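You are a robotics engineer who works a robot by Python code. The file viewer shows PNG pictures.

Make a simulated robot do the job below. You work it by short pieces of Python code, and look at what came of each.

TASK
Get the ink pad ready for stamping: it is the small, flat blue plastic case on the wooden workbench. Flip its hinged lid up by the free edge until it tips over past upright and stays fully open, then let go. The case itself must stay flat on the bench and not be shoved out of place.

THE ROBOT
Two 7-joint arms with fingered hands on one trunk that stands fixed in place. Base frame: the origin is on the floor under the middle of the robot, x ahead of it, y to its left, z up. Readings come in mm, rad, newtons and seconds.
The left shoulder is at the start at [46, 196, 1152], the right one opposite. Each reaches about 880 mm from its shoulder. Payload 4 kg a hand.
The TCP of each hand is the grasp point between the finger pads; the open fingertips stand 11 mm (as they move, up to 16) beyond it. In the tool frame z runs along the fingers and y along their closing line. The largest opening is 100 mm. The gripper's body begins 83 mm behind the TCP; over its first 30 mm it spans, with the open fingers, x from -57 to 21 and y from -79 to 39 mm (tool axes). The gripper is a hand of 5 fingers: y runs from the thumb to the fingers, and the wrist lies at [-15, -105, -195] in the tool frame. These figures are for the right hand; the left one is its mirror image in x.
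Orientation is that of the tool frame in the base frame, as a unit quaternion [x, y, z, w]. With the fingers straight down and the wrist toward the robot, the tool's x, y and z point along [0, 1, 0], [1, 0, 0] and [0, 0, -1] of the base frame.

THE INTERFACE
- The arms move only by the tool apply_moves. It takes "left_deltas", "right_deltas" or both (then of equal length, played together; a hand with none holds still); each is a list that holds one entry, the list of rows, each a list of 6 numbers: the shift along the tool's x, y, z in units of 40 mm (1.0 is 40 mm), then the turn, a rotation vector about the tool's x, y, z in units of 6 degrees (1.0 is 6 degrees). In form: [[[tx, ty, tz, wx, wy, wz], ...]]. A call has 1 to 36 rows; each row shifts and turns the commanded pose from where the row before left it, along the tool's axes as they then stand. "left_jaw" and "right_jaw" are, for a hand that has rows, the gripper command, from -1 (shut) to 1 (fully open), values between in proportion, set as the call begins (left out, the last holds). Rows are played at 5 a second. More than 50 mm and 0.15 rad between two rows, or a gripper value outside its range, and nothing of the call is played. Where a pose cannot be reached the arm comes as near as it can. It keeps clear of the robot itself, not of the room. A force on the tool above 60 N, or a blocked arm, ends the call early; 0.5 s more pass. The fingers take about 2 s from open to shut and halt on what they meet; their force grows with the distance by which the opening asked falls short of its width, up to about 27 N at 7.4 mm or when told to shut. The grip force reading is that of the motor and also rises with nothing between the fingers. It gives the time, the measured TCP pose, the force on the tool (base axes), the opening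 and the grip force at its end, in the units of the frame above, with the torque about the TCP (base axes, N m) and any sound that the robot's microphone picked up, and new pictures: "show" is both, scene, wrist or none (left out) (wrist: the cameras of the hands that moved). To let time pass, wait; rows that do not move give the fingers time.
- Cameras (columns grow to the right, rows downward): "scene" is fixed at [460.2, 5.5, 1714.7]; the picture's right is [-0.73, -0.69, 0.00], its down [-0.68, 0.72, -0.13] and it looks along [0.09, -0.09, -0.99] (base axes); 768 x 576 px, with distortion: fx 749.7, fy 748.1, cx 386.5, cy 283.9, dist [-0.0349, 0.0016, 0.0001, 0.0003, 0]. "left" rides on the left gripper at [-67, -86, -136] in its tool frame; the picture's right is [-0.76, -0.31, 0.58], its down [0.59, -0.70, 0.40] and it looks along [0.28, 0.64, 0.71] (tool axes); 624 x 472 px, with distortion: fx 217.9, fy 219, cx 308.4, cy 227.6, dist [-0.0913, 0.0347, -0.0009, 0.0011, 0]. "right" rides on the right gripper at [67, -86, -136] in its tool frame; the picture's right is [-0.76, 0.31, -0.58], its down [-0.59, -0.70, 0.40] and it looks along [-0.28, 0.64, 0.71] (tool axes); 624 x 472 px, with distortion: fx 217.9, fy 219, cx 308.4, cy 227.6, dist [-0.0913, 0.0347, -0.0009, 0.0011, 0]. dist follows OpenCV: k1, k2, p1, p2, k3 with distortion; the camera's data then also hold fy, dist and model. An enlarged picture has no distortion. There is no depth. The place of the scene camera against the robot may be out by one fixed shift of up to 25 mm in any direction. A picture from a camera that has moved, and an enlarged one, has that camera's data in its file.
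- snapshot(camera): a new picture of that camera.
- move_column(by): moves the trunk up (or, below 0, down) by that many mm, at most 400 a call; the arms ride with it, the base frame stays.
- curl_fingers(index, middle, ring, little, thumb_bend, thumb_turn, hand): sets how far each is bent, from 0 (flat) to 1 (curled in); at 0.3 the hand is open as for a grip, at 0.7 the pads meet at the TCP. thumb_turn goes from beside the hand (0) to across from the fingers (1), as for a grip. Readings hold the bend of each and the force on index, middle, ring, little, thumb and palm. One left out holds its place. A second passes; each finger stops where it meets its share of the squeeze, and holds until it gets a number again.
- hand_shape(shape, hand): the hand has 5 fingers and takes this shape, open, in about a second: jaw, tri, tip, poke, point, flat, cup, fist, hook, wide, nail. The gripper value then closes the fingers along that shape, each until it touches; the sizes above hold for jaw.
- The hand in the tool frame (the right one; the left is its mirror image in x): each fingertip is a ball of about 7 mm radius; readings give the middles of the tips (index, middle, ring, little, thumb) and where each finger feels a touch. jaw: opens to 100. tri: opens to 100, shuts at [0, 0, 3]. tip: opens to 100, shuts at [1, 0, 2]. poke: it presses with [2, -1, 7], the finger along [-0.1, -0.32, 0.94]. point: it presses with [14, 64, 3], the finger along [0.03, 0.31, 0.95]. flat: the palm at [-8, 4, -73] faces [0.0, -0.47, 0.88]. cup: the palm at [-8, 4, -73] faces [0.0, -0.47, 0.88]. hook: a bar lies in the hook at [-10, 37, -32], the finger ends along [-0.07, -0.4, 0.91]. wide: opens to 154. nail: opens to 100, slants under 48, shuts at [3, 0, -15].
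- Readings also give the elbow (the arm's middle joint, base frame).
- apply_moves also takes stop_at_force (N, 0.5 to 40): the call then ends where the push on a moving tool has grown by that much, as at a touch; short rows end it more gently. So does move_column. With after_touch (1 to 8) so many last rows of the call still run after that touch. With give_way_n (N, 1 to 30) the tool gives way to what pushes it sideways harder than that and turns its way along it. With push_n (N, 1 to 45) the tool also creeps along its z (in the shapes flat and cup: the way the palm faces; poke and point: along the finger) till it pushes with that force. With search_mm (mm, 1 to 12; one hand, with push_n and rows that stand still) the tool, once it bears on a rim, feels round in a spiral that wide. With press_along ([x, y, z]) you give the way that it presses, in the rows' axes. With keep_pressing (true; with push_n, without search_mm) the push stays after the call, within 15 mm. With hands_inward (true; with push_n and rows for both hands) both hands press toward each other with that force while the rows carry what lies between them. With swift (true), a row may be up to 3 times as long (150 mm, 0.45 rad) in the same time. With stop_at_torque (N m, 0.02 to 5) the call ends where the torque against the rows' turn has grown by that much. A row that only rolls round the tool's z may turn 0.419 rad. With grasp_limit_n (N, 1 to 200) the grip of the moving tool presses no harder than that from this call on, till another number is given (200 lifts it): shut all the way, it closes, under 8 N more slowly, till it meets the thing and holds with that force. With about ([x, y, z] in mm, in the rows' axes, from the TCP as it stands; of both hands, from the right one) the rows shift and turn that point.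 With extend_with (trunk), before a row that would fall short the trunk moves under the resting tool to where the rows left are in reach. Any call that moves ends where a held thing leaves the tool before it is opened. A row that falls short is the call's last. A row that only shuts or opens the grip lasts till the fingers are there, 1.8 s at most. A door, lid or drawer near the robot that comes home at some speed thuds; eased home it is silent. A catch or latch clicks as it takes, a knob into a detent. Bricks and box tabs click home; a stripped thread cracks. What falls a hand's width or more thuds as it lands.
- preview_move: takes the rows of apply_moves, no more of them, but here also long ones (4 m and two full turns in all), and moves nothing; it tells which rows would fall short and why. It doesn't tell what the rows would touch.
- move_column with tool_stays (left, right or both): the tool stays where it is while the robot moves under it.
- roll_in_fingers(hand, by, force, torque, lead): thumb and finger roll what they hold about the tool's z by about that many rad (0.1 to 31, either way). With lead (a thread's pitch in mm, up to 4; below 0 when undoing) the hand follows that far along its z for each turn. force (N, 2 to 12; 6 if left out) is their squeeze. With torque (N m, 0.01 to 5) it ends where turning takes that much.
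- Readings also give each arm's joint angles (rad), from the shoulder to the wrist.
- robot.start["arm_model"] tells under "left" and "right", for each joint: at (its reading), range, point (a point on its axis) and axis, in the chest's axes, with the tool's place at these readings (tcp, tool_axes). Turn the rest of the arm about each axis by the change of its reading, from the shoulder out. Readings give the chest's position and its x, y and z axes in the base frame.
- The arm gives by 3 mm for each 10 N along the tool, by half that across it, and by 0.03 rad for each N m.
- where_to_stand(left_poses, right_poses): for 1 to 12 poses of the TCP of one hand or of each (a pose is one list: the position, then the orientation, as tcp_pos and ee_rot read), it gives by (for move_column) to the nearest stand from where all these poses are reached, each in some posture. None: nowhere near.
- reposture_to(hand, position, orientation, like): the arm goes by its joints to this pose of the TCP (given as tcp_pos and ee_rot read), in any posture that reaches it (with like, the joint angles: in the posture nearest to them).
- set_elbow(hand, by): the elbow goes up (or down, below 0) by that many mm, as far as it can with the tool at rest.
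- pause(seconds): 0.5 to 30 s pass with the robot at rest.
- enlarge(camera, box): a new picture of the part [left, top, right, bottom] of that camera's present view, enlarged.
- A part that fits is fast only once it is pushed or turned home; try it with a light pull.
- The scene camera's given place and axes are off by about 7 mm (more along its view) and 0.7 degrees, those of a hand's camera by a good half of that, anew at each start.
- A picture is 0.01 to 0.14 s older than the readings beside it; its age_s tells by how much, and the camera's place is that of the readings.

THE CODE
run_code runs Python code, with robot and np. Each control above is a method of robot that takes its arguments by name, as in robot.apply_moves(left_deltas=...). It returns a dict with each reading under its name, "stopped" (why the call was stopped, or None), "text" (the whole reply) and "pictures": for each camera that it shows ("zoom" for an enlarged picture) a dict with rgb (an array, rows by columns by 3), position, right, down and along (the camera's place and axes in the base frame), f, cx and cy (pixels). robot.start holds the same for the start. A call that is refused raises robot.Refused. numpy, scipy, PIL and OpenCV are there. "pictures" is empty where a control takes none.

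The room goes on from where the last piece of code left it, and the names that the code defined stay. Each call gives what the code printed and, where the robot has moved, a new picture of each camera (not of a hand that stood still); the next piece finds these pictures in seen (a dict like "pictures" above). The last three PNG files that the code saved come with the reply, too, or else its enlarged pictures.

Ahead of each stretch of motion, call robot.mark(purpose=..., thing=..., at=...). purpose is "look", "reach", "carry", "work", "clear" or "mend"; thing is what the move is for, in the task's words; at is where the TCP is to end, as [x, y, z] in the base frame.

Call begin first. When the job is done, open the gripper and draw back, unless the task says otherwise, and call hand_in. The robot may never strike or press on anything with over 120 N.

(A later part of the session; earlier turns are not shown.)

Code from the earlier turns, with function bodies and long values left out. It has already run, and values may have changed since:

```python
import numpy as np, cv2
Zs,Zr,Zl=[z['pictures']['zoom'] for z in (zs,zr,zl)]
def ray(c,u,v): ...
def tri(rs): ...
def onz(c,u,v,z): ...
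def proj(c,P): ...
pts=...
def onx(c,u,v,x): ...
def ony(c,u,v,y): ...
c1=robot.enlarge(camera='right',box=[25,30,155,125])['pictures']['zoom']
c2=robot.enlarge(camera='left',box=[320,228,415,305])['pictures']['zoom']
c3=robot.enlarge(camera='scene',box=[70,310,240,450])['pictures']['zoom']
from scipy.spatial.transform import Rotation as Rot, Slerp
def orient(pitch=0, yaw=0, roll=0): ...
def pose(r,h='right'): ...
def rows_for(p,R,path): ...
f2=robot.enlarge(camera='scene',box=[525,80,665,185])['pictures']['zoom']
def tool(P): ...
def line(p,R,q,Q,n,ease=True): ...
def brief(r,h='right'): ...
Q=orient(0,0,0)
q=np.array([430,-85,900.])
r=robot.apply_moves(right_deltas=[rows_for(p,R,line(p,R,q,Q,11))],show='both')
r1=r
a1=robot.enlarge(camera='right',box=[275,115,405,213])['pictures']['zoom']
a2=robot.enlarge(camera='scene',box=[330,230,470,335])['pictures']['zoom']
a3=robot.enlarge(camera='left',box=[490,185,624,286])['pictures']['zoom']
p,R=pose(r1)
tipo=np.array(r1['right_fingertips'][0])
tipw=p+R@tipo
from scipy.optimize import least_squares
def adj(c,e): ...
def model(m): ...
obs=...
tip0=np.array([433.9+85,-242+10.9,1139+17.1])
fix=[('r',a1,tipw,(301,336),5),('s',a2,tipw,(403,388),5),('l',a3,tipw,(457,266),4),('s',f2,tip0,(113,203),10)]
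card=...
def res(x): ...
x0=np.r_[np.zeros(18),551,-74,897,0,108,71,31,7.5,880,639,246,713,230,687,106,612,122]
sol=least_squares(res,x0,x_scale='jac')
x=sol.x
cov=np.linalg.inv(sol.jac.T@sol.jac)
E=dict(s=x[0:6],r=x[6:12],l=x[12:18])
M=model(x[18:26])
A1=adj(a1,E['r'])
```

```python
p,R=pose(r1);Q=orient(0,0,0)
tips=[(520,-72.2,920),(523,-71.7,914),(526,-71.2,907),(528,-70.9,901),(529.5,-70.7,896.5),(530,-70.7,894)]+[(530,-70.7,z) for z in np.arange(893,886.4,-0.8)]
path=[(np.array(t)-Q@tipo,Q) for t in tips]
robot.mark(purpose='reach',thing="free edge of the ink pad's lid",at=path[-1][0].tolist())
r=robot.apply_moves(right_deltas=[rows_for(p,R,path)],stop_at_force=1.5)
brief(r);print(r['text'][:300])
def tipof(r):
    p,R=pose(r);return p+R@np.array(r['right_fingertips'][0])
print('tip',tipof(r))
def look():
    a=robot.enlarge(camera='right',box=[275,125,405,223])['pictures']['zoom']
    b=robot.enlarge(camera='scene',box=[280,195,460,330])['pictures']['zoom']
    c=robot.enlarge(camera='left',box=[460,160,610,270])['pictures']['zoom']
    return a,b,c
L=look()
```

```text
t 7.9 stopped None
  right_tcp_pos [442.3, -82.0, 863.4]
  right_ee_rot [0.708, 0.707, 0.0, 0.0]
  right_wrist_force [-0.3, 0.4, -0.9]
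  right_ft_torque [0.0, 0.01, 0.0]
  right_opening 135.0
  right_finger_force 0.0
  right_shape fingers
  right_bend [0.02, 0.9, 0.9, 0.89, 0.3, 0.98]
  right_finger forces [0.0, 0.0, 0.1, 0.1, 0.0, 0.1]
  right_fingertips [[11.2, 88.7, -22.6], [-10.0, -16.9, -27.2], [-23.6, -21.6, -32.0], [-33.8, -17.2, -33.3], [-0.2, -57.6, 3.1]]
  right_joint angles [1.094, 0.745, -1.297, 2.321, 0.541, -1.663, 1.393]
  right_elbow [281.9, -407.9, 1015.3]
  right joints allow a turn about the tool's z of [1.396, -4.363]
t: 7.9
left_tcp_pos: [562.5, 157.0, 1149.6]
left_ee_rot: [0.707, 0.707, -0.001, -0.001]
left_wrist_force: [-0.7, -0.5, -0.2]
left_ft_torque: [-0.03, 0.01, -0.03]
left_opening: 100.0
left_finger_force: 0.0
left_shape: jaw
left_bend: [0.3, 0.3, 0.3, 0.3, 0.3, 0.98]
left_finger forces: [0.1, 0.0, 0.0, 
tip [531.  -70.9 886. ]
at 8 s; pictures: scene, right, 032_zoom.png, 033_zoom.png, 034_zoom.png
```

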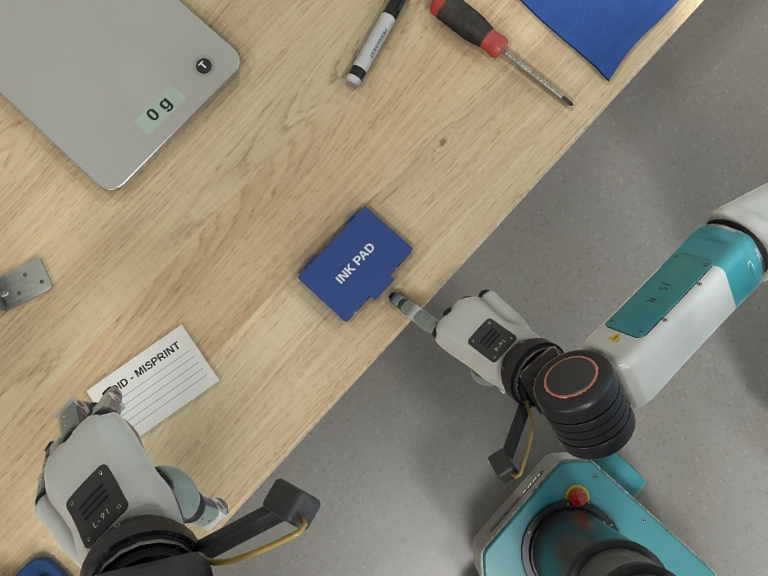

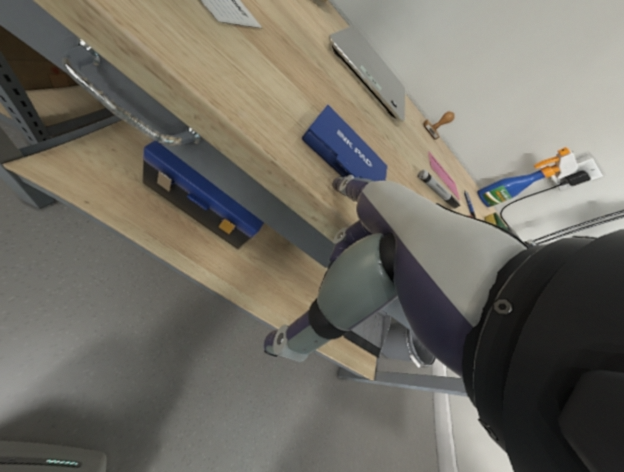

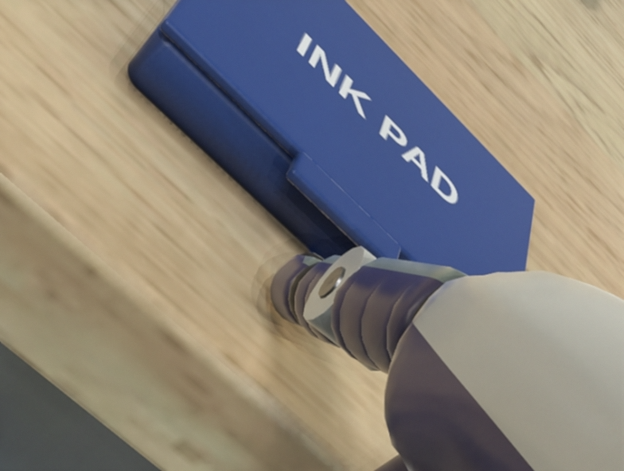

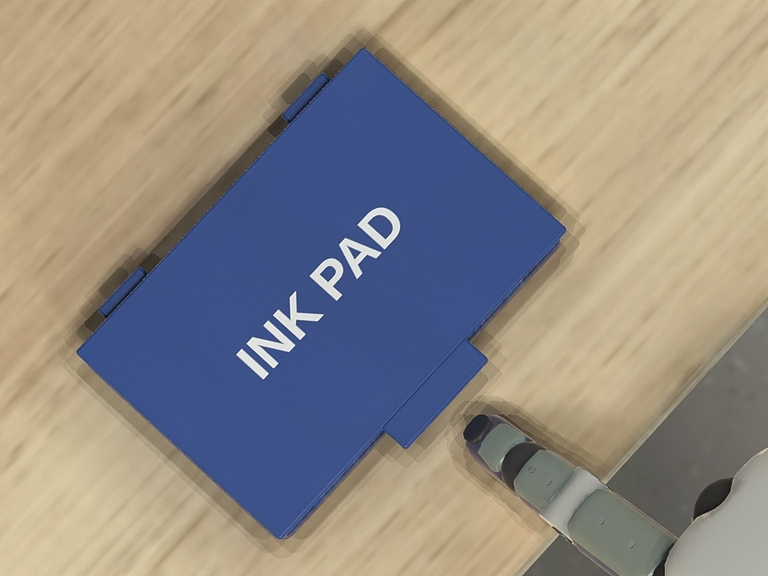

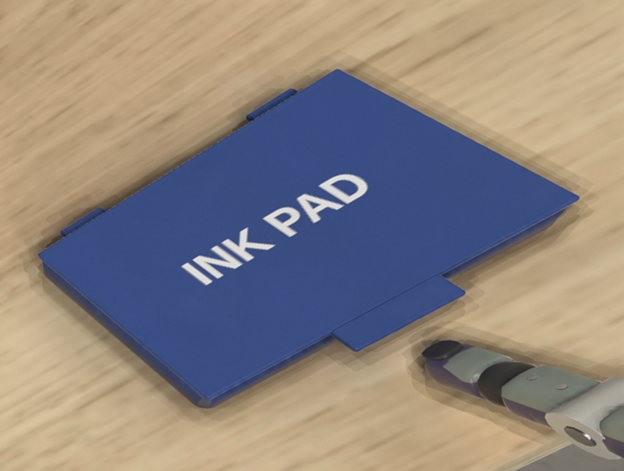

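```python
r2=r;tip2=tipof(r2)
a,b,c=L
for cam,cc in zip('rsl',L):
    print(cam,{k:proj(adj(cc,E[cam]),M[k]) for k in ('FL','FR','BR','TOL','TOR')},proj(adj(cc,E[cam]),tip2))
obs+=[('r',a,'FL',(163,25),1.5),('r',a,'BR',(535,201),1.5),('r',a,'TOL',(290,169),2),
      ('l',c,'FR',(579,198),2),('l',c,'TOR',(466,293),2),('l',c,'TOL',(356,350),2),('l',c,'BL',(40,256),2),('l',c,'BR',(337,69),2)]
fix+=[('r',a,tip2,(302,286),5),('s',b,tip2,(486,437),4),('l',c,tip2,(444,364),4)]
sol=least_squares(res,x,x_scale='jac');x=sol.x
print(x[18:27],sol.cost)
E=dict(s=x[0:6],r=x[6:12],l=x[12:18]);M=model(x[18:26])
for cam,cc,P,uv,s in fix:print(proj(adj(cc,E[cam]),P),uv)
A=adj(a,E['r'])
for xx in (0,1,2): print('base bottom',xx,onx(A,133,82,x[18]+xx),onx(A,220,166,x[18]+xx),onx(A,310,251,x[18]+xx))
robot.enlarge(camera='right',box=[318,152,378,198]);robot.enlarge(camera='left',box=[530,220,610,280]);
```

```text
r {'FL': array([171.5,  14.6]), 'FR': array([526.1, 355.9]), 'BR': array([546.7, 196.8]), 'TOL': array([300.7, 166.2]), 'TOR': array([405.3, 265.8])} [306.2 278.1]
s {'FL': array([280.1, 538.1]), 'FR': array([565.6, 229.6]), 'BR': array([364. ,  48.5]), 'TOL': array([405.8, 448.7]), 'TOR': array([488.1, 359.5])} [480.7 438.9]
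l {'FL': array([215.1, 398.5]), 'FR': array([588., 197.]), 'BR': array([345.1,  68.7]), 'TOL': array([364.5, 350.7]), 'TOR': array([474.7, 292.3])} [449.7 362. ]
[551.1 -70.7 896.3  -0.  108.9  71.8  31.6   8.  882.1] 75.84822748090406
[296.8 333. ] (301, 336)
[401.7 389.5] (403, 388)
[460.4 265.9] (457, 266)
[113.5 203.2] (113, 203)
[302.5 279.9] (302, 286)
[482.  439.3] (486, 437)
[449.5 361.6] (444, 364)
base bottom 0 [551.1 -18.8 880.8] [551.1 -44.6 880.1] [551.1 -73.1 879.8]
base bottom 1 [552.1 -18.8 880.2] [552.1 -44.8 879.5] [552.1 -73.4 879.2]
base bottom 2 [553.1 -18.8 879.5] [553.1 -45.  878.9] [553.1 -73.7 878.6]
at 8 s; pictures: 036_zoom.png, 037_zoom.png
```

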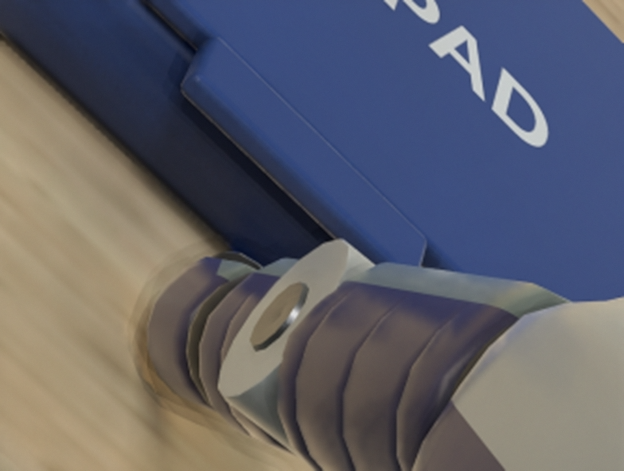

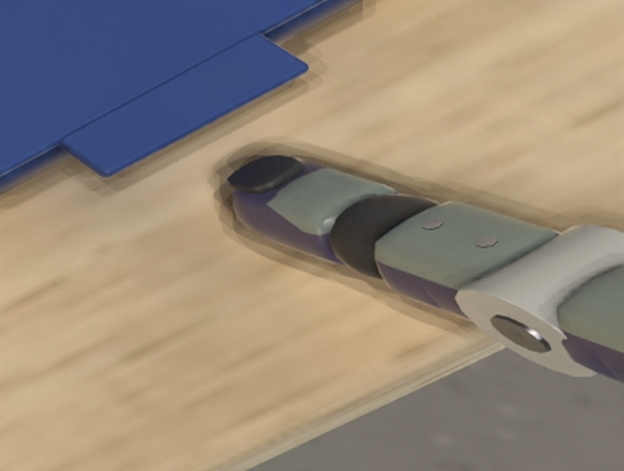

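```python
def go_tips(r,tips,Qs=None,**kw):
    p,R=pose(r)
    if Qs is None: Qs=[R]*len(tips)
    path=[(np.array(t,float)-Qq@tipo,Qq) for t,Qq in zip(tips,Qs)]
    return path,rows_for(p,R,path)
y=-70.9
tips=[(533,y,886.1),(536,y,886.2),(538.7,y,886.3),(540.7,y,886.5),(541.7,y,887.3),(542,y,888.8),(542.1,y,890.5),(542.2,y,892.2),(542.3,y,894)]
path,rows=go_tips(r2,tips)
robot.mark(purpose='work',thing="ink pad's hinged lid",at=path[-1][0].tolist())
r=robot.apply_moves(right_deltas=[rows],stop_at_force=3)
brief(r);print('tip',tipof(r));r3=r
L=look()
```

```text
t 10.0 stopped None
  right_tcp_pos [453.6, -81.2, 871.8]
  right_ee_rot [0.708, 0.707, -0.001, 0.0]
  right_wrist_force [0.0, -0.5, -0.8]
  right_ft_torque [0.0, 0.0, -0.03]
  right_opening 134.9
  right_finger_force 0.0
  right_shape fingers
  right_bend [0.02, 0.9, 0.9, 0.89, 0.3, 0.98]
  right_finger forces [0.2, 0.0, 0.0, 0.0, 0.1, 0.1]
  right_fingertips [[11.2, 88.7, -22.6], [-10.0, -16.9, -27.2], [-23.6, -21.6, -32.0], [-33.8, -17.2, -33.3], [-0.2, -57.6, 3.1]]
  right_joint angles [1.112, 0.738, -1.276, 2.288, 0.569, -1.655, 1.367]
  right_elbow [284.4, -402.9, 1018.6]
  right joints allow a turn about the tool's z of [1.396, -4.363]
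tip [542.3 -70.1 894.3]
at 10 s; pictures: scene, right, 039_zoom.png, 040_zoom.png, 041_zoom.png
```

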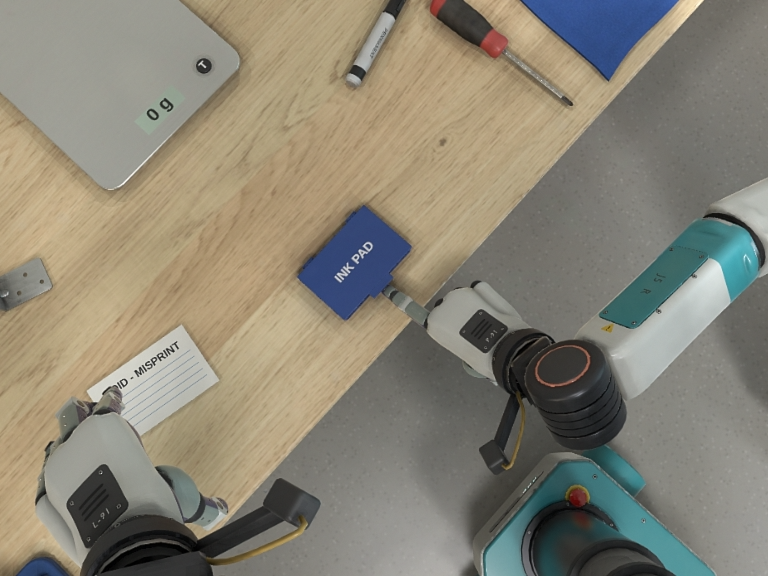

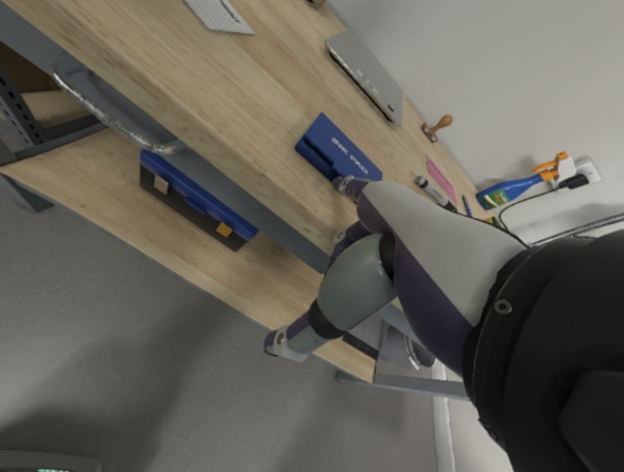

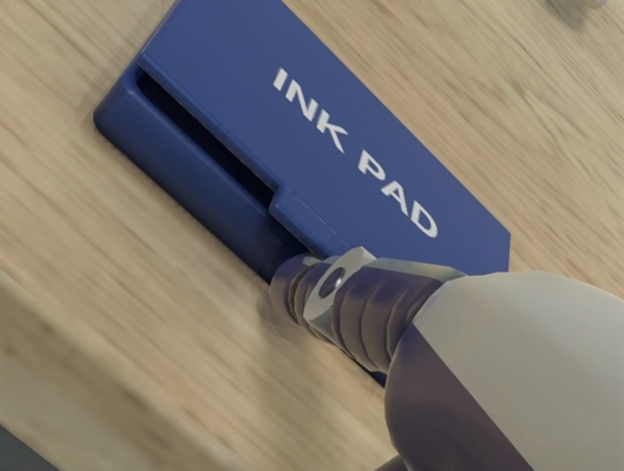

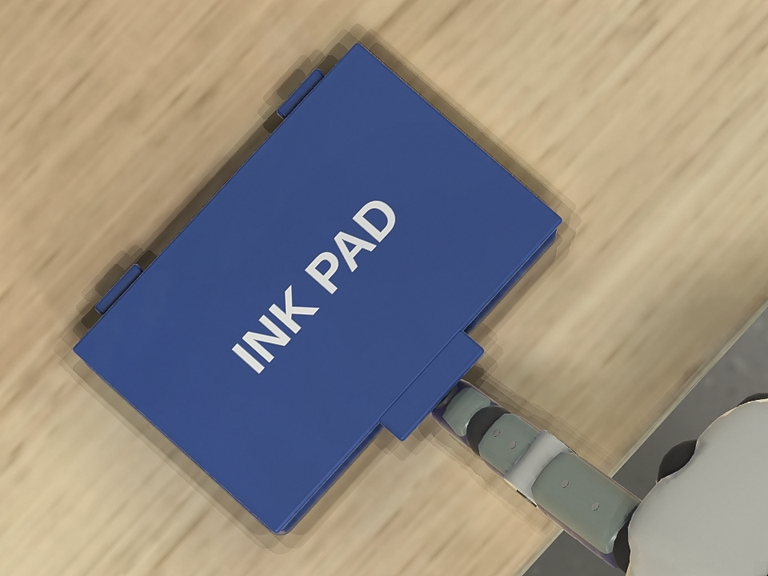

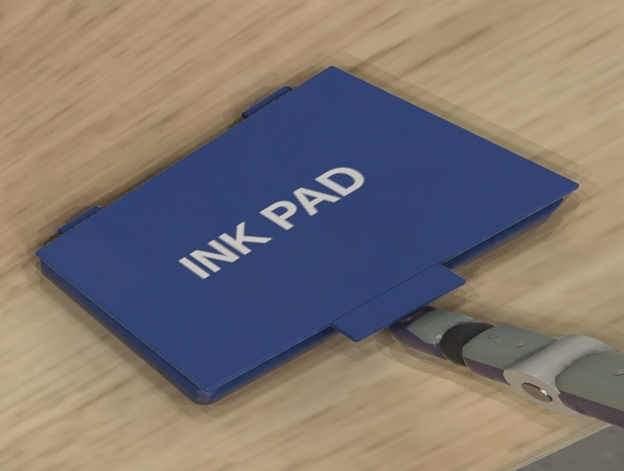

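```python
L3=L
H=np.array([626.6,893.])
def rad(beta): return np.interp(beta,[0,1,6,15,30,55,85,115,150],[84.3,84.3,83.8,82,79.7,76.7,73.7,72,72])
def arc(bs,y): return [(H[0]-rad(b)*np.cos(np.radians(b)),y,H[1]+rad(b)*np.sin(np.radians(b))) for b in bs]
tips=arc([2.2,4.2,7,10.5,14,17.5,21,24.5,27.5,30],-70.3)
path,rows=go_tips(r3,tips)
robot.mark(purpose='work',thing="ink pad's hinged lid",at=path[-1][0].tolist())
r=robot.apply_moves(right_deltas=[rows],stop_at_force=3)
brief(r);print('tip',tipof(r),tips[-1]);r4=r
def look(rb=[255,130,405,243]):
    a=robot.enlarge(camera='right',box=rb)['pictures']['zoom']
    b=robot.enlarge(camera='scene',box=[280,195,460,330])['pictures']['zoom']
    c=robot.enlarge(camera='left',box=[460,160,610,270])['pictures']['zoom']
    return a,b,c
L=look()
```

```text
t 12.5 stopped None
  right_tcp_pos [468.4, -82.2, 911.9]
  right_ee_rot [0.708, 0.707, -0.001, 0.0]
  right_wrist_force [-0.2, 0.3, -0.1]
  right_ft_torque [-0.01, -0.01, 0.02]
  right_opening 134.9
  right_finger_force 0.2
  right_shape fingers
  right_bend [0.02, 0.9, 0.9, 0.89, 0.3, 0.98]
  right_finger forces [0.2, 0.0, 0.1, 0.0, 0.0, 0.0]
  right_fingertips [[11.2, 88.7, -22.6], [-10.0, -16.9, -27.2], [-23.6, -21.6, -32.0], [-33.8, -17.2, -33.3], [-0.2, -57.6, 3.1]]
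  right_joint angles [1.183, 0.717, -1.206, 2.267, 0.674, -1.703, 1.325]
  right_elbow [295.4, -402.2, 1030.2]
  right joints allow a turn about the tool's z of [1.571, -4.189]
tip [557.1 -71.1 934.4] (np.float64(557.5777753183803), -70.3, np.float64(932.85))
at 12 s; pictures: scene, right, 044_zoom.png, 045_zoom.png, 046_zoom.png
```

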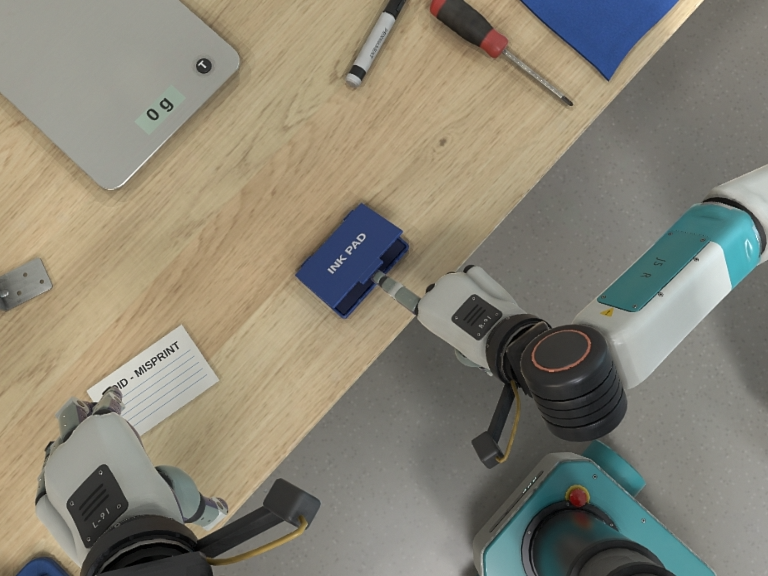

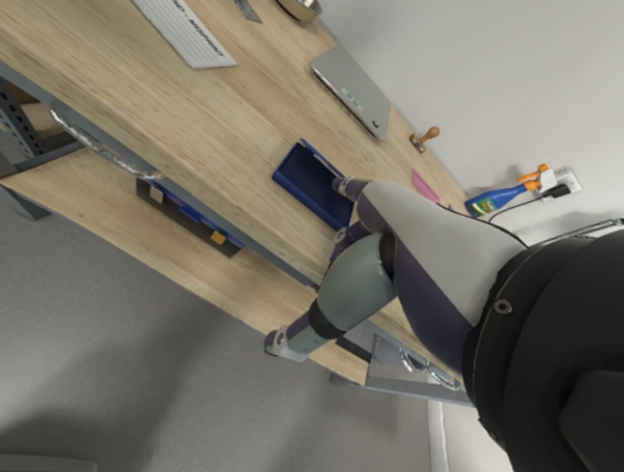

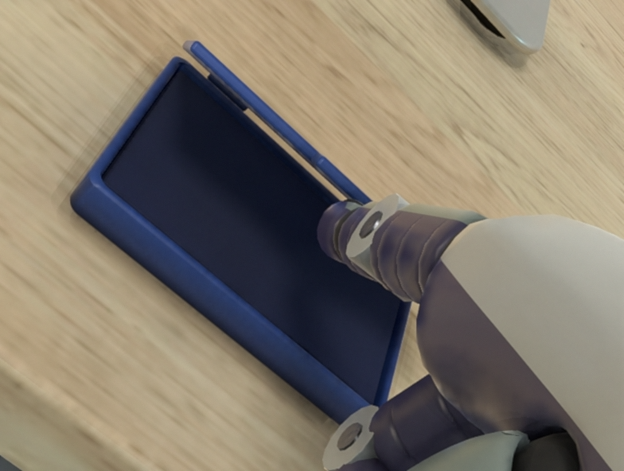

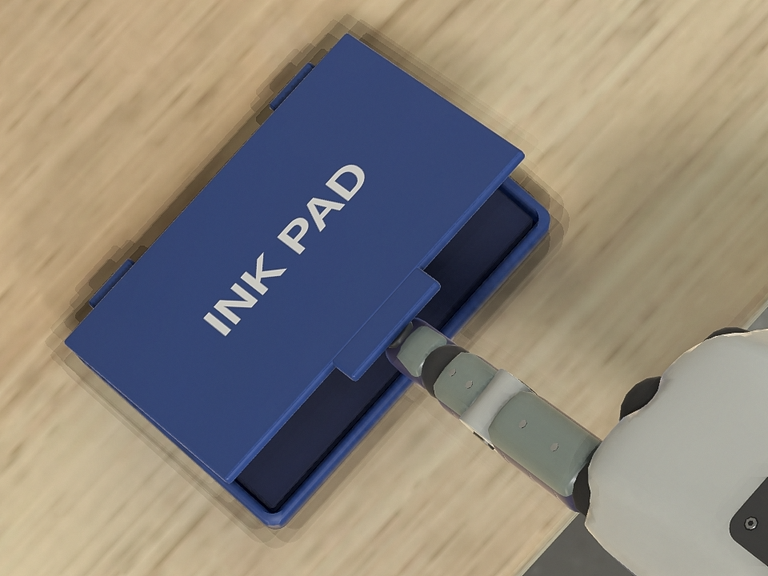

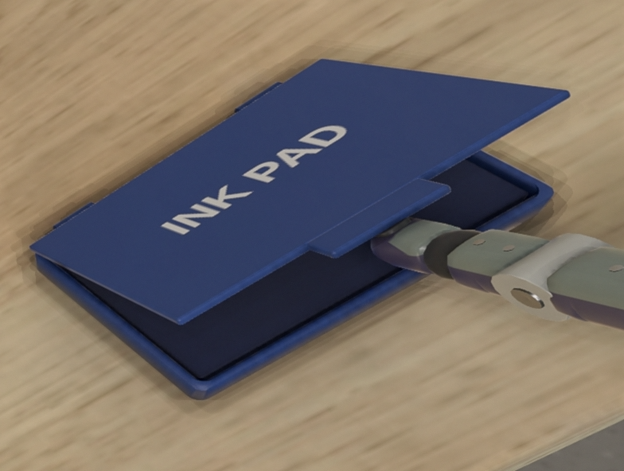

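```python
L4=L;a,b,c=L4
A,B,C=adj(a,E['r']),adj(b,E['s']),adj(c,E['l'])
B0=adj(Zs,E['s'])
print('knuckle ends start',onz(B0,155,301,895),onz(B0,367,72,895))
print('knuckle ends 5deg',onz(B,99,312,895),onz(B,321,71,895))
print('knuckle ends now',onz(B,92,305,895),onz(B,312,63,895))
for nm,s_,l_,r_ in [('FL',(230,483),(181,322),(192,44)),('FR',(525,155),(570,92),None),('TOL',(355,380),(334,256),(318,160)),('TOR',(440,285),(451,187),None),('BL',(65,343),(30,248),None),('BR',(347,34),(321,59),None)]:
    rs=[ray(B,*s_),ray(C,*l_)]+([ray(A,*r_)] if r_ else [])
    P,e=tri(rs);print(nm,P,np.round(e,1))
print('tip',tipof(r4),proj(A,tipof(r4)),proj(B,tipof(r4)),proj(C,tipof(r4)))
robot.enlarge(camera='right',box=[312,155,372,200]);robot.enlarge(camera='left',box=[525,195,595,248]);robot.enlarge(camera='scene',box=[340,245,420,305]);
```

```text
knuckle ends start [625.2 -28.6 895. ] [ 625.8 -113.3  895. ]
knuckle ends 5deg [626.2 -27.7 895. ] [ 627.  -113.5  895. ]
knuckle ends now [628.8 -27.8 895. ] [ 630.3 -113.5  895. ]
FL [566.1 -16.6 936.4] [0.6 0.8 0.4]
FR [ 567.9 -126.1  935.3] [0.6 0.6]
TOL [560.2 -55.6 940.2] [0.6 0.8 0.4]
TOR [560.8 -87.3 939.4] [0.5 0.5]
BL [627.4 -15.5 896.2] [0.5 0.5]
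BR [ 628.9 -124.8  897. ] [0.6 0.6]
tip [557.1 -71.1 934.4] [343.9 223.1] [405.  345.2] [401.1 238.5]
at 12 s; pictures: 048_zoom.png, 049_zoom.png, 050_zoom.png
```

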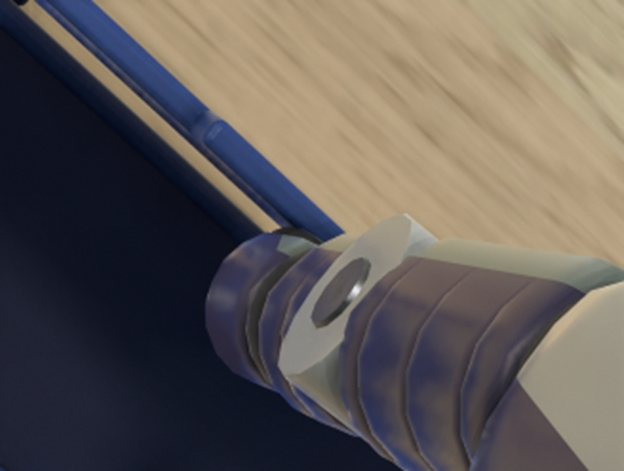

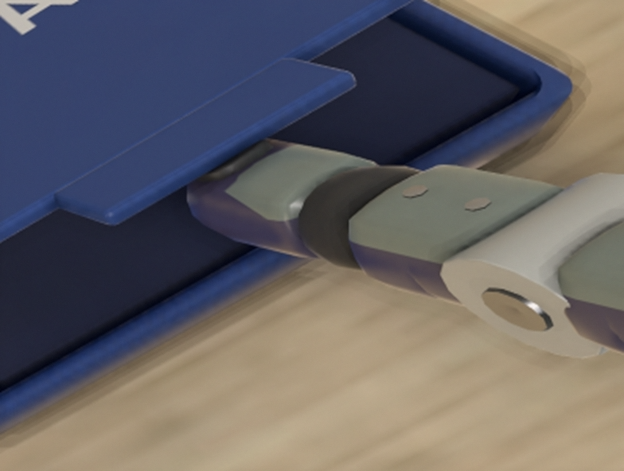

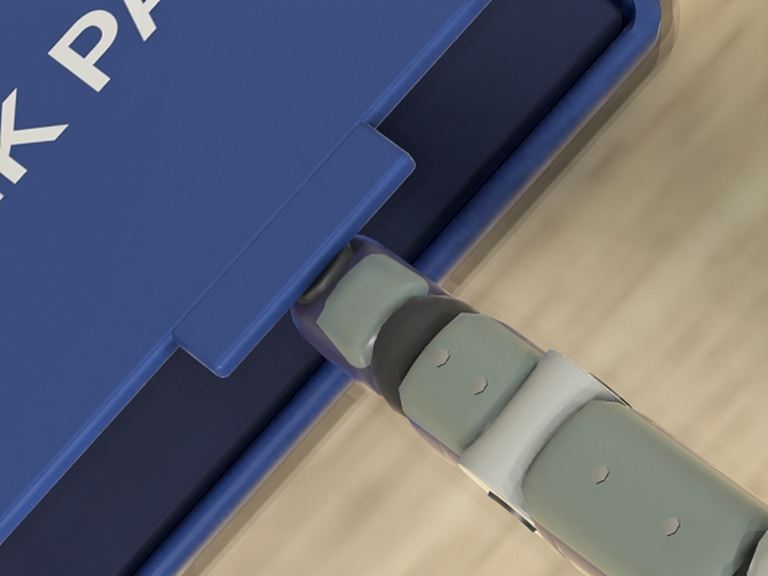

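```python
H=np.array([628.5,894.])
def rad(beta): return np.interp(beta,[29.5,55,85,105,120,150],[82,78.9,75,72.7,71.2,70])
tips=arc([31.5,34.5,38,42,46,50,54,58,61.5,64.5],-71.1)
path,rows=go_tips(r4,tips)
robot.mark(purpose='work',thing="ink pad's hinged lid",at=path[-1][0].tolist())
r=robot.apply_moves(right_deltas=[rows],stop_at_force=3)
brief(r);print('tip',tipof(r),np.array(tips[-1]));r5=r
L=look([235,140,395,260])
```

```text
t 15.1 stopped None
  right_tcp_pos [506.3, -82.4, 941.3]
  right_ee_rot [0.708, 0.707, -0.001, 0.0]
  right_wrist_force [0.7, -0.1, 0.1]
  right_ft_torque [-0.01, 0.03, -0.01]
  right_opening 134.9
  right_finger_force 0.1
  right_shape fingers
  right_bend [0.02, 0.9, 0.9, 0.89, 0.3, 0.98]
  right_finger forces [0.1, 0.0, 0.1, 0.0, 0.0, 0.0]
  right_fingertips [[11.2, 88.7, -22.6], [-10.0, -16.9, -27.2], [-23.6, -21.6, -32.0], [-33.8, -17.2, -33.3], [-0.2, -57.6, 3.1]]
  right_joint angles [1.267, 0.686, -1.171, 2.149, 0.756, -1.681, 1.25]
  right_elbow [312.9, -391.8, 1056.3]
  right joints allow a turn about the tool's z of [1.745, -4.014]
tip [595.  -71.3 963.8] [595.1 -71.1 964.1]
at 15 s; pictures: scene, right, 052_zoom.png, 053_zoom.png, 054_zoom.png
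```

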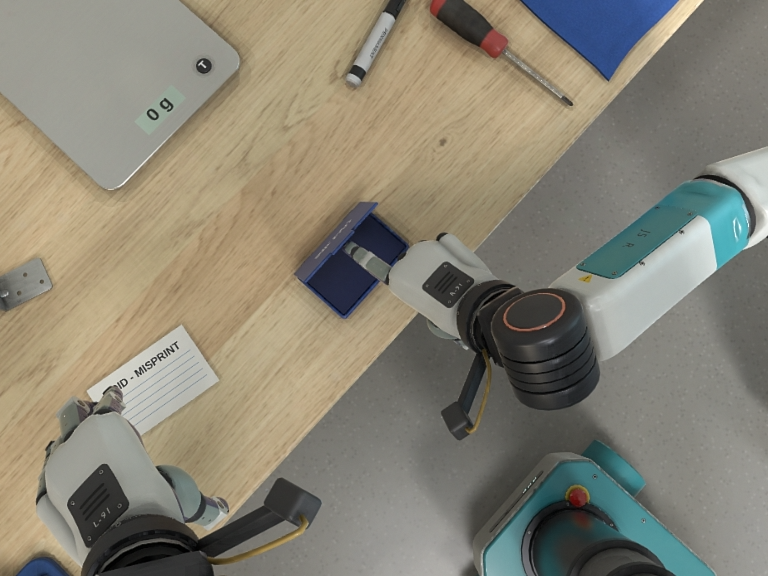

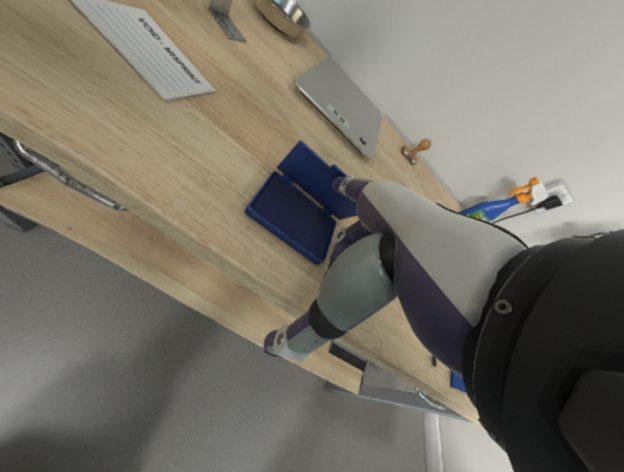

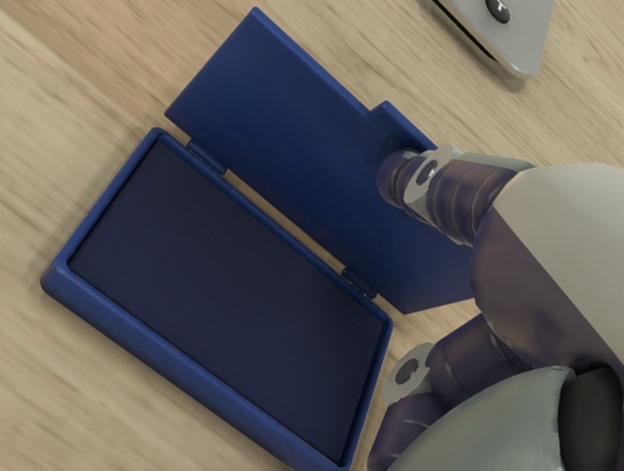

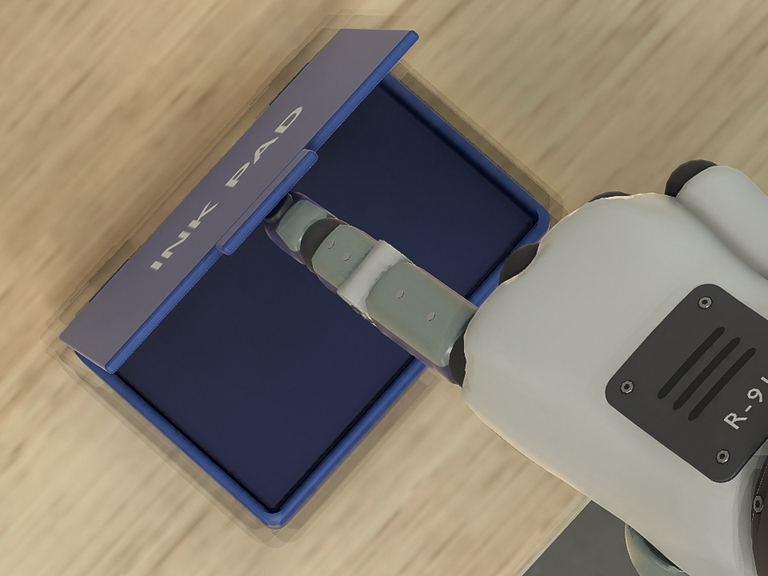

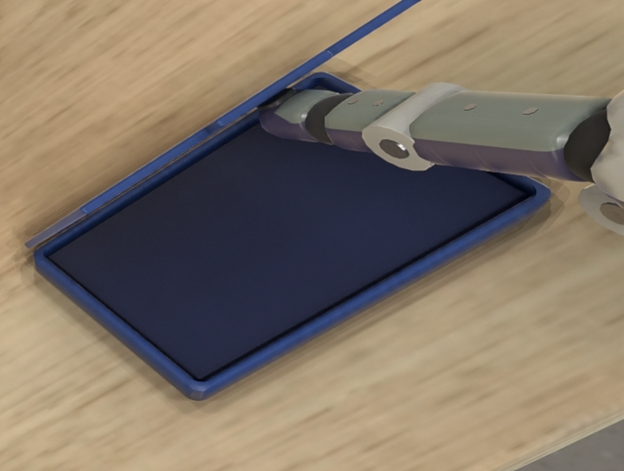

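```python
tips=arc([66.5,69.5,73,77,81,85,88.5,91.5,94,96],-71.3)
path,rows=go_tips(r5,tips)
robot.mark(purpose='work',thing="ink pad's hinged lid",at=path[-1][0].tolist())
r=robot.apply_moves(right_deltas=[rows],stop_at_force=3)
brief(r);print('tip',tipof(r),np.array(tips[-1]));r6=r
print([l for l in r['text'].split('\n') if not l.startswith(('left','right'))])
def look(rb):
    a=robot.enlarge(camera='right',box=rb)['pictures']['zoom']
    b=robot.enlarge(camera='scene',box=[220,150,460,330])['pictures']['zoom']
    c=robot.enlarge(camera='left',box=[425,120,624,270])['pictures']['zoom']
    return a,b,c
L=look([215,140,395,285])
```

```text
t 18.0 stopped None
  right_tcp_pos [546.3, -82.7, 944.6]
  right_ee_rot [0.708, 0.707, 0.0, 0.0]
  right_wrist_force [-0.2, 0.0, 0.7]
  right_ft_torque [0.0, 0.03, 0.0]
  right_opening 134.9
  right_finger_force 0.2
  right_shape fingers
  right_bend [0.02, 0.9, 0.9, 0.89, 0.3, 0.98]
  right_finger forces [0.0, 0.0, 0.1, 0.1, 0.0, 0.0]
  right_fingertips [[11.2, 88.7, -22.6], [-10.0, -16.9, -27.2], [-23.6, -21.6, -32.0], [-33.8, -17.2, -33.3], [-0.2, -57.6, 3.1]]
  right_joint angles [1.29, 0.646, -1.161, 2.004, 0.761, -1.623, 1.164]
  right_elbow [319.3, -379.6, 1057.3]
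  right joints allow a turn about the tool's z of [2.269, -3.84]
tip [635.  -71.6 967.2] [636.2 -71.3 967.3]
['t: 18.0', 'trunk travel left (down, up): [-350.0, 397.0]', 'chest position: [27.6, -1.0, 1151.7]', 'chest axes: [[0.9962, -0.0001, -0.0873], [0.0001, 1.0, 0.0001], [0.0873, -0.0002, 0.9962]]']
at 18 s; pictures: scene, right, 057_zoom.png, 058_zoom.png, 059_zoom.png
```

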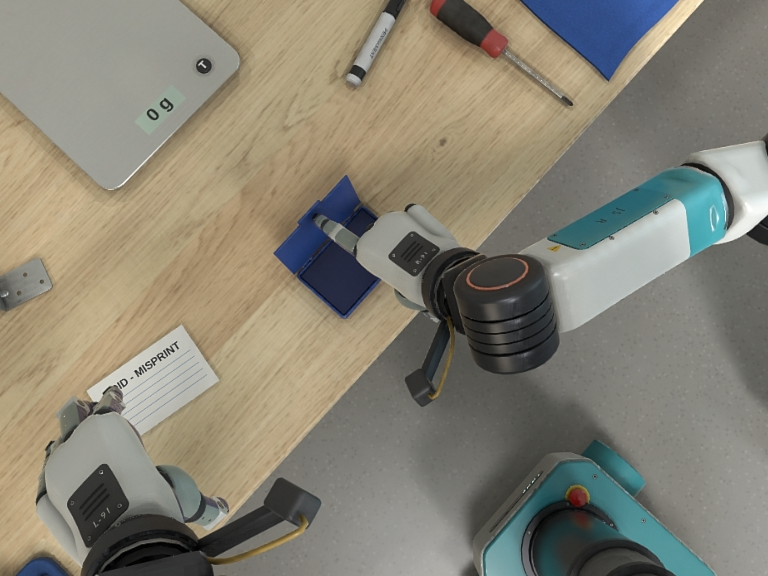

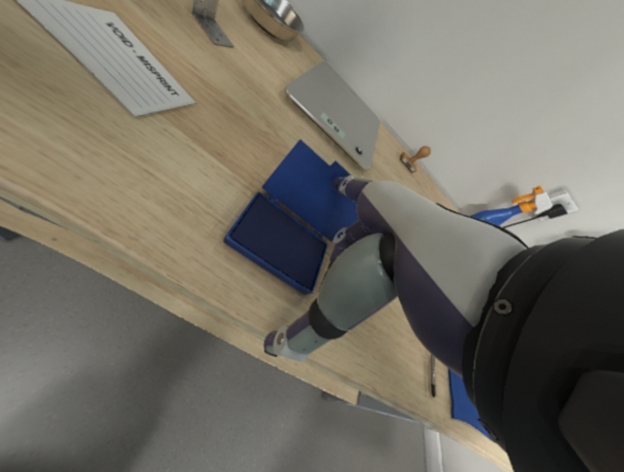

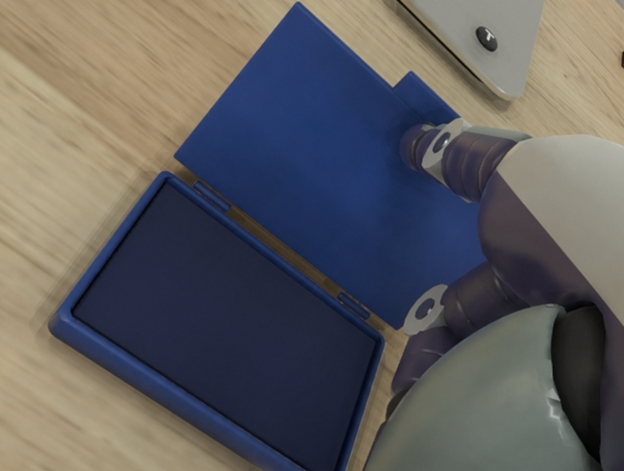

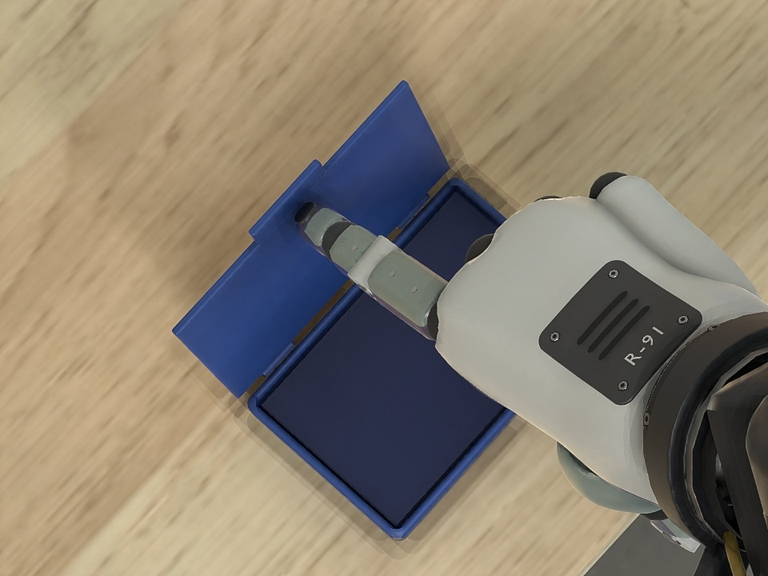

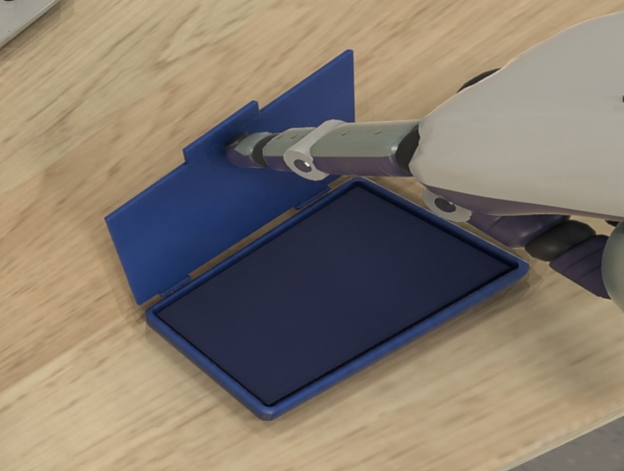

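```python
L6=L
def lid(L,P):
    A,B,C=adj(L[0],E['r']),adj(L[1],E['s']),adj(L[2],E['l']);o={}
    for nm,(s_,l_,r_) in P.items():
        rs=[ray(cc,*uv) for cc,uv in ((B,s_),(C,l_),(A,r_)) if uv]
        o[nm],e=tri(rs);print(nm,o[nm],np.round(e,1))
    d=o['FL']-o['BL'];print('angle',np.degrees(np.arctan2(d[2],-d[0])),np.linalg.norm(d))
    return o
o=lid(L6,dict(FL=((173,332),(105,218),(299,2)),BL=((239,397),(139,305),(174,157)),FR=((404,80),(351,50),None),TOL=((249,232),(183,150),(411,71)),baseFL=((398,537),(266,414),(57,319))))
z=robot.enlarge(camera='scene',box=[220,150,460,330])['pictures']['zoom']
```

```text
FL [644.5 -16.4 966.6] [0.6 1.3 1.8]
BL [628.6 -16.6 896.1] [0.2 1.3 1.5]
FR [ 646.4 -126.3  963.7] [0.6 0.6]
TOL [646.7 -55.4 974.2] [0.5 1.3 1.5]
baseFL [556.2 -18.5 886.5] [0.4 1.  1.4]
angle 102.6669644914917 72.25687952225319
at 18 s; pictures: 061_zoom.png
```

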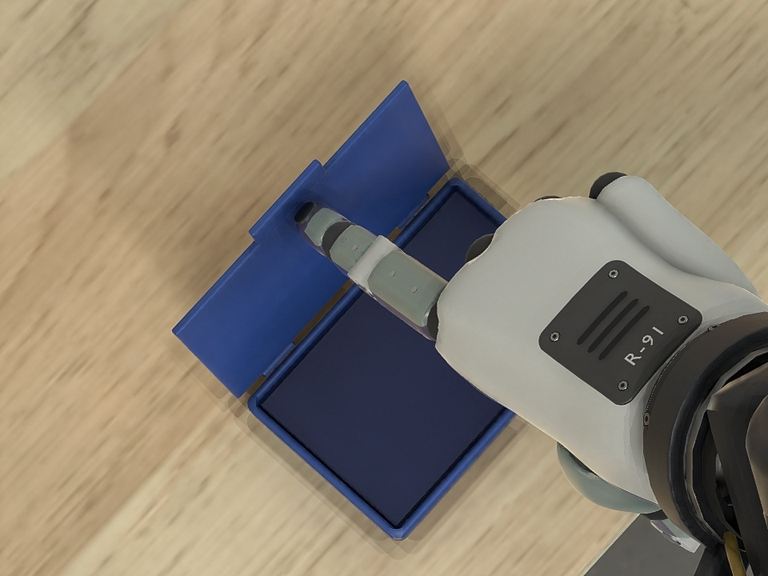

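```python
tips=arc([96.3,98,99.8,101.4,102.5],-71.6)
path,rows=go_tips(r6,tips)
robot.mark(purpose='work',thing="ink pad's hinged lid",at=path[-1][0].tolist())
r=robot.apply_moves(right_deltas=[rows],stop_at_force=2)
brief(r);print('tip',tipof(r),np.array(tips[-1]));r7=r
print([l for l in r['text'].split('\n') if not l.startswith(('left','right'))])
L=look([205,130,405,290])
```

```text
t 19.7 stopped None
  right_tcp_pos [554.1, -81.6, 942.3]
  right_ee_rot [0.707, 0.707, 0.0, 0.0]
  right_wrist_force [-0.1, -0.4, 0.0]
  right_ft_torque [0.02, 0.01, 0.0]
  right_opening 134.9
  right_finger_force 0.0
  right_shape fingers
  right_bend [0.02, 0.9, 0.9, 0.89, 0.3, 0.98]
  right_finger forces [0.1, 0.0, 0.1, 0.0, 0.1, 0.0]
  right_fingertips [[11.2, 88.7, -22.6], [-10.0, -16.9, -27.2], [-23.6, -21.6, -32.0], [-33.8, -17.2, -33.3], [-0.2, -57.6, 3.1]]
  right_joint angles [1.29, 0.639, -1.161, 1.974, 0.757, -1.606, 1.147]
  right_elbow [323.5, -377.5, 1056.6]
  right joints allow a turn about the tool's z of [2.094, -3.665]
tip [642.8 -70.4 964.9] [644.3 -71.6 965.3]
['t: 19.7', 'trunk travel left (down, up): [-350.0, 397.0]', 'chest position: [24.6, 0.5, 1151.4]', 'chest axes: [[0.9962, 0.0016, -0.0871], [-0.0017, 1.0, -0.0001], [0.0871, 0.0002, 0.9962]]']
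at 20 s; pictures: scene, right, 063_zoom.png, 064_zoom.png, 065_zoom.png
```

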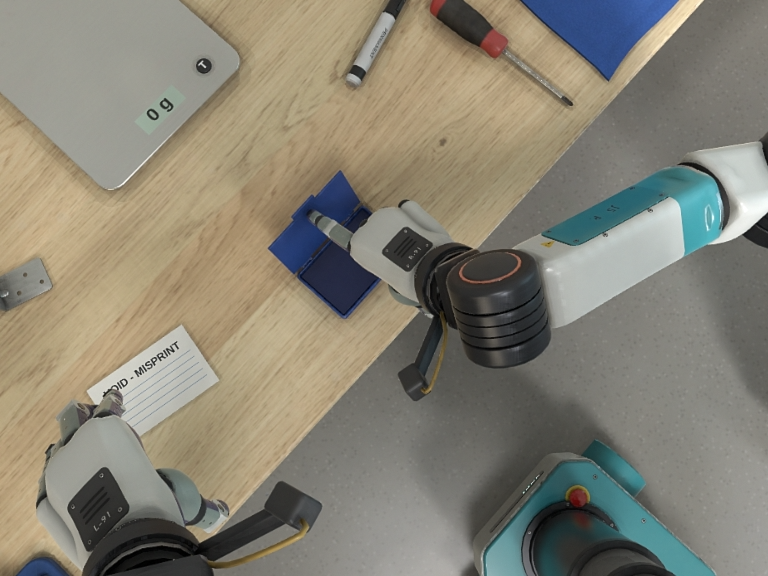

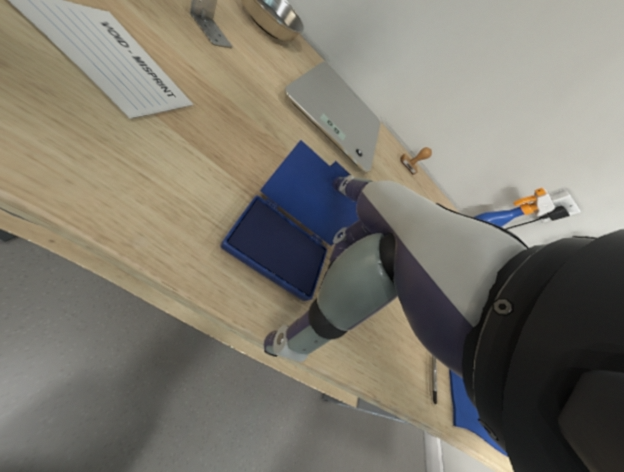

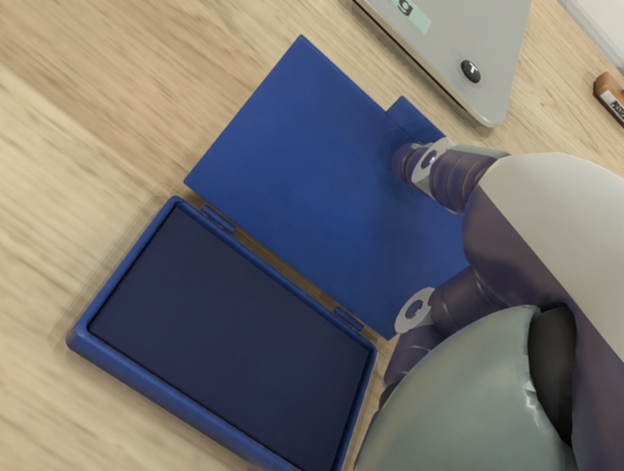

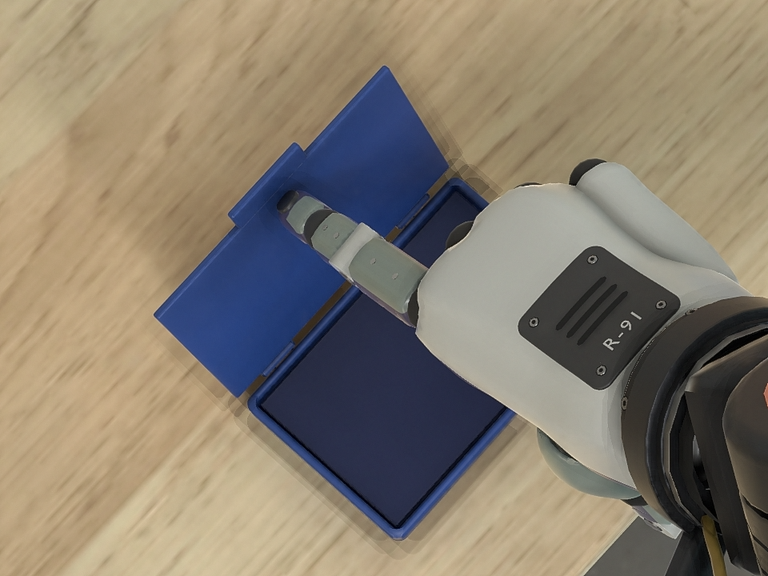

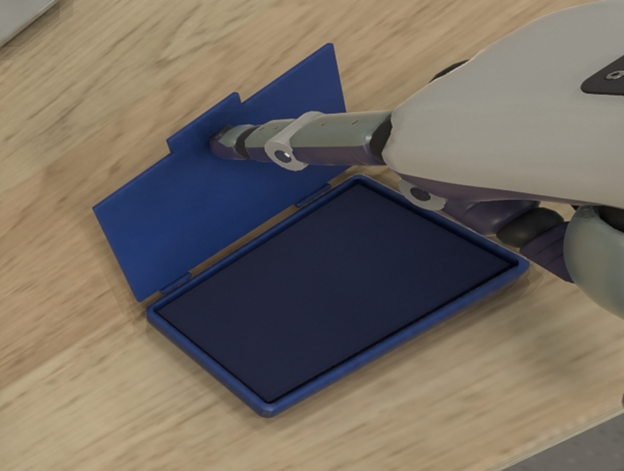

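```python
L7=L
tips=arc([103,105,107.3,109.5,111],-70.6)
path,rows=go_tips(r7,tips)
robot.mark(purpose='work',thing="ink pad's hinged lid",at=path[-1][0].tolist())
r=robot.apply_moves(right_deltas=[rows],stop_at_force=2)
brief(r);print('tip',tipof(r),np.array(tips[-1]));r8=r
print([l for l in r['text'].split('\n') if not l.startswith(('left','right'))])
L=look([195,130,405,300])
```

```text
t 21.2 stopped None
  right_tcp_pos [567.5, -82.5, 938.0]
  right_ee_rot [0.708, 0.707, -0.002, 0.0]
  right_wrist_force [-0.5, 0.2, 0.3]
  right_ft_torque [-0.03, -0.01, 0.01]
  right_opening 134.9
  right_finger_force 0.1
  right_shape fingers
  right_bend [0.02, 0.9, 0.9, 0.89, 0.3, 0.98]
  right_finger forces [0.0, 0.0, 0.0, 0.0, 0.1, 0.0]
  right_fingertips [[11.2, 88.7, -22.6], [-10.0, -16.9, -27.2], [-23.6, -21.6, -32.0], [-33.8, -17.2, -33.3], [-0.2, -57.6, 3.1]]
  right_joint angles [1.29, 0.625, -1.162, 1.923, 0.75, -1.58, 1.121]
  right_elbow [322.9, -372.2, 1056.2]
  right joints allow a turn about the tool's z of [2.094, -3.665]
tip [656.3 -71.4 960.3] [654.3 -70.6 961.3]
['t: 21.2', 'trunk travel left (down, up): [-350.0, 397.0]', 'chest position: [26.7, 0.5, 1151.8]', 'chest axes: [[0.9962, 0.0002, -0.0874], [-0.0002, 1.0, 0.0], [0.0874, 0.0001, 0.9962]]']
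at 21 s; pictures: scene, right, 068_zoom.png, 069_zoom.png, 070_zoom.png
```

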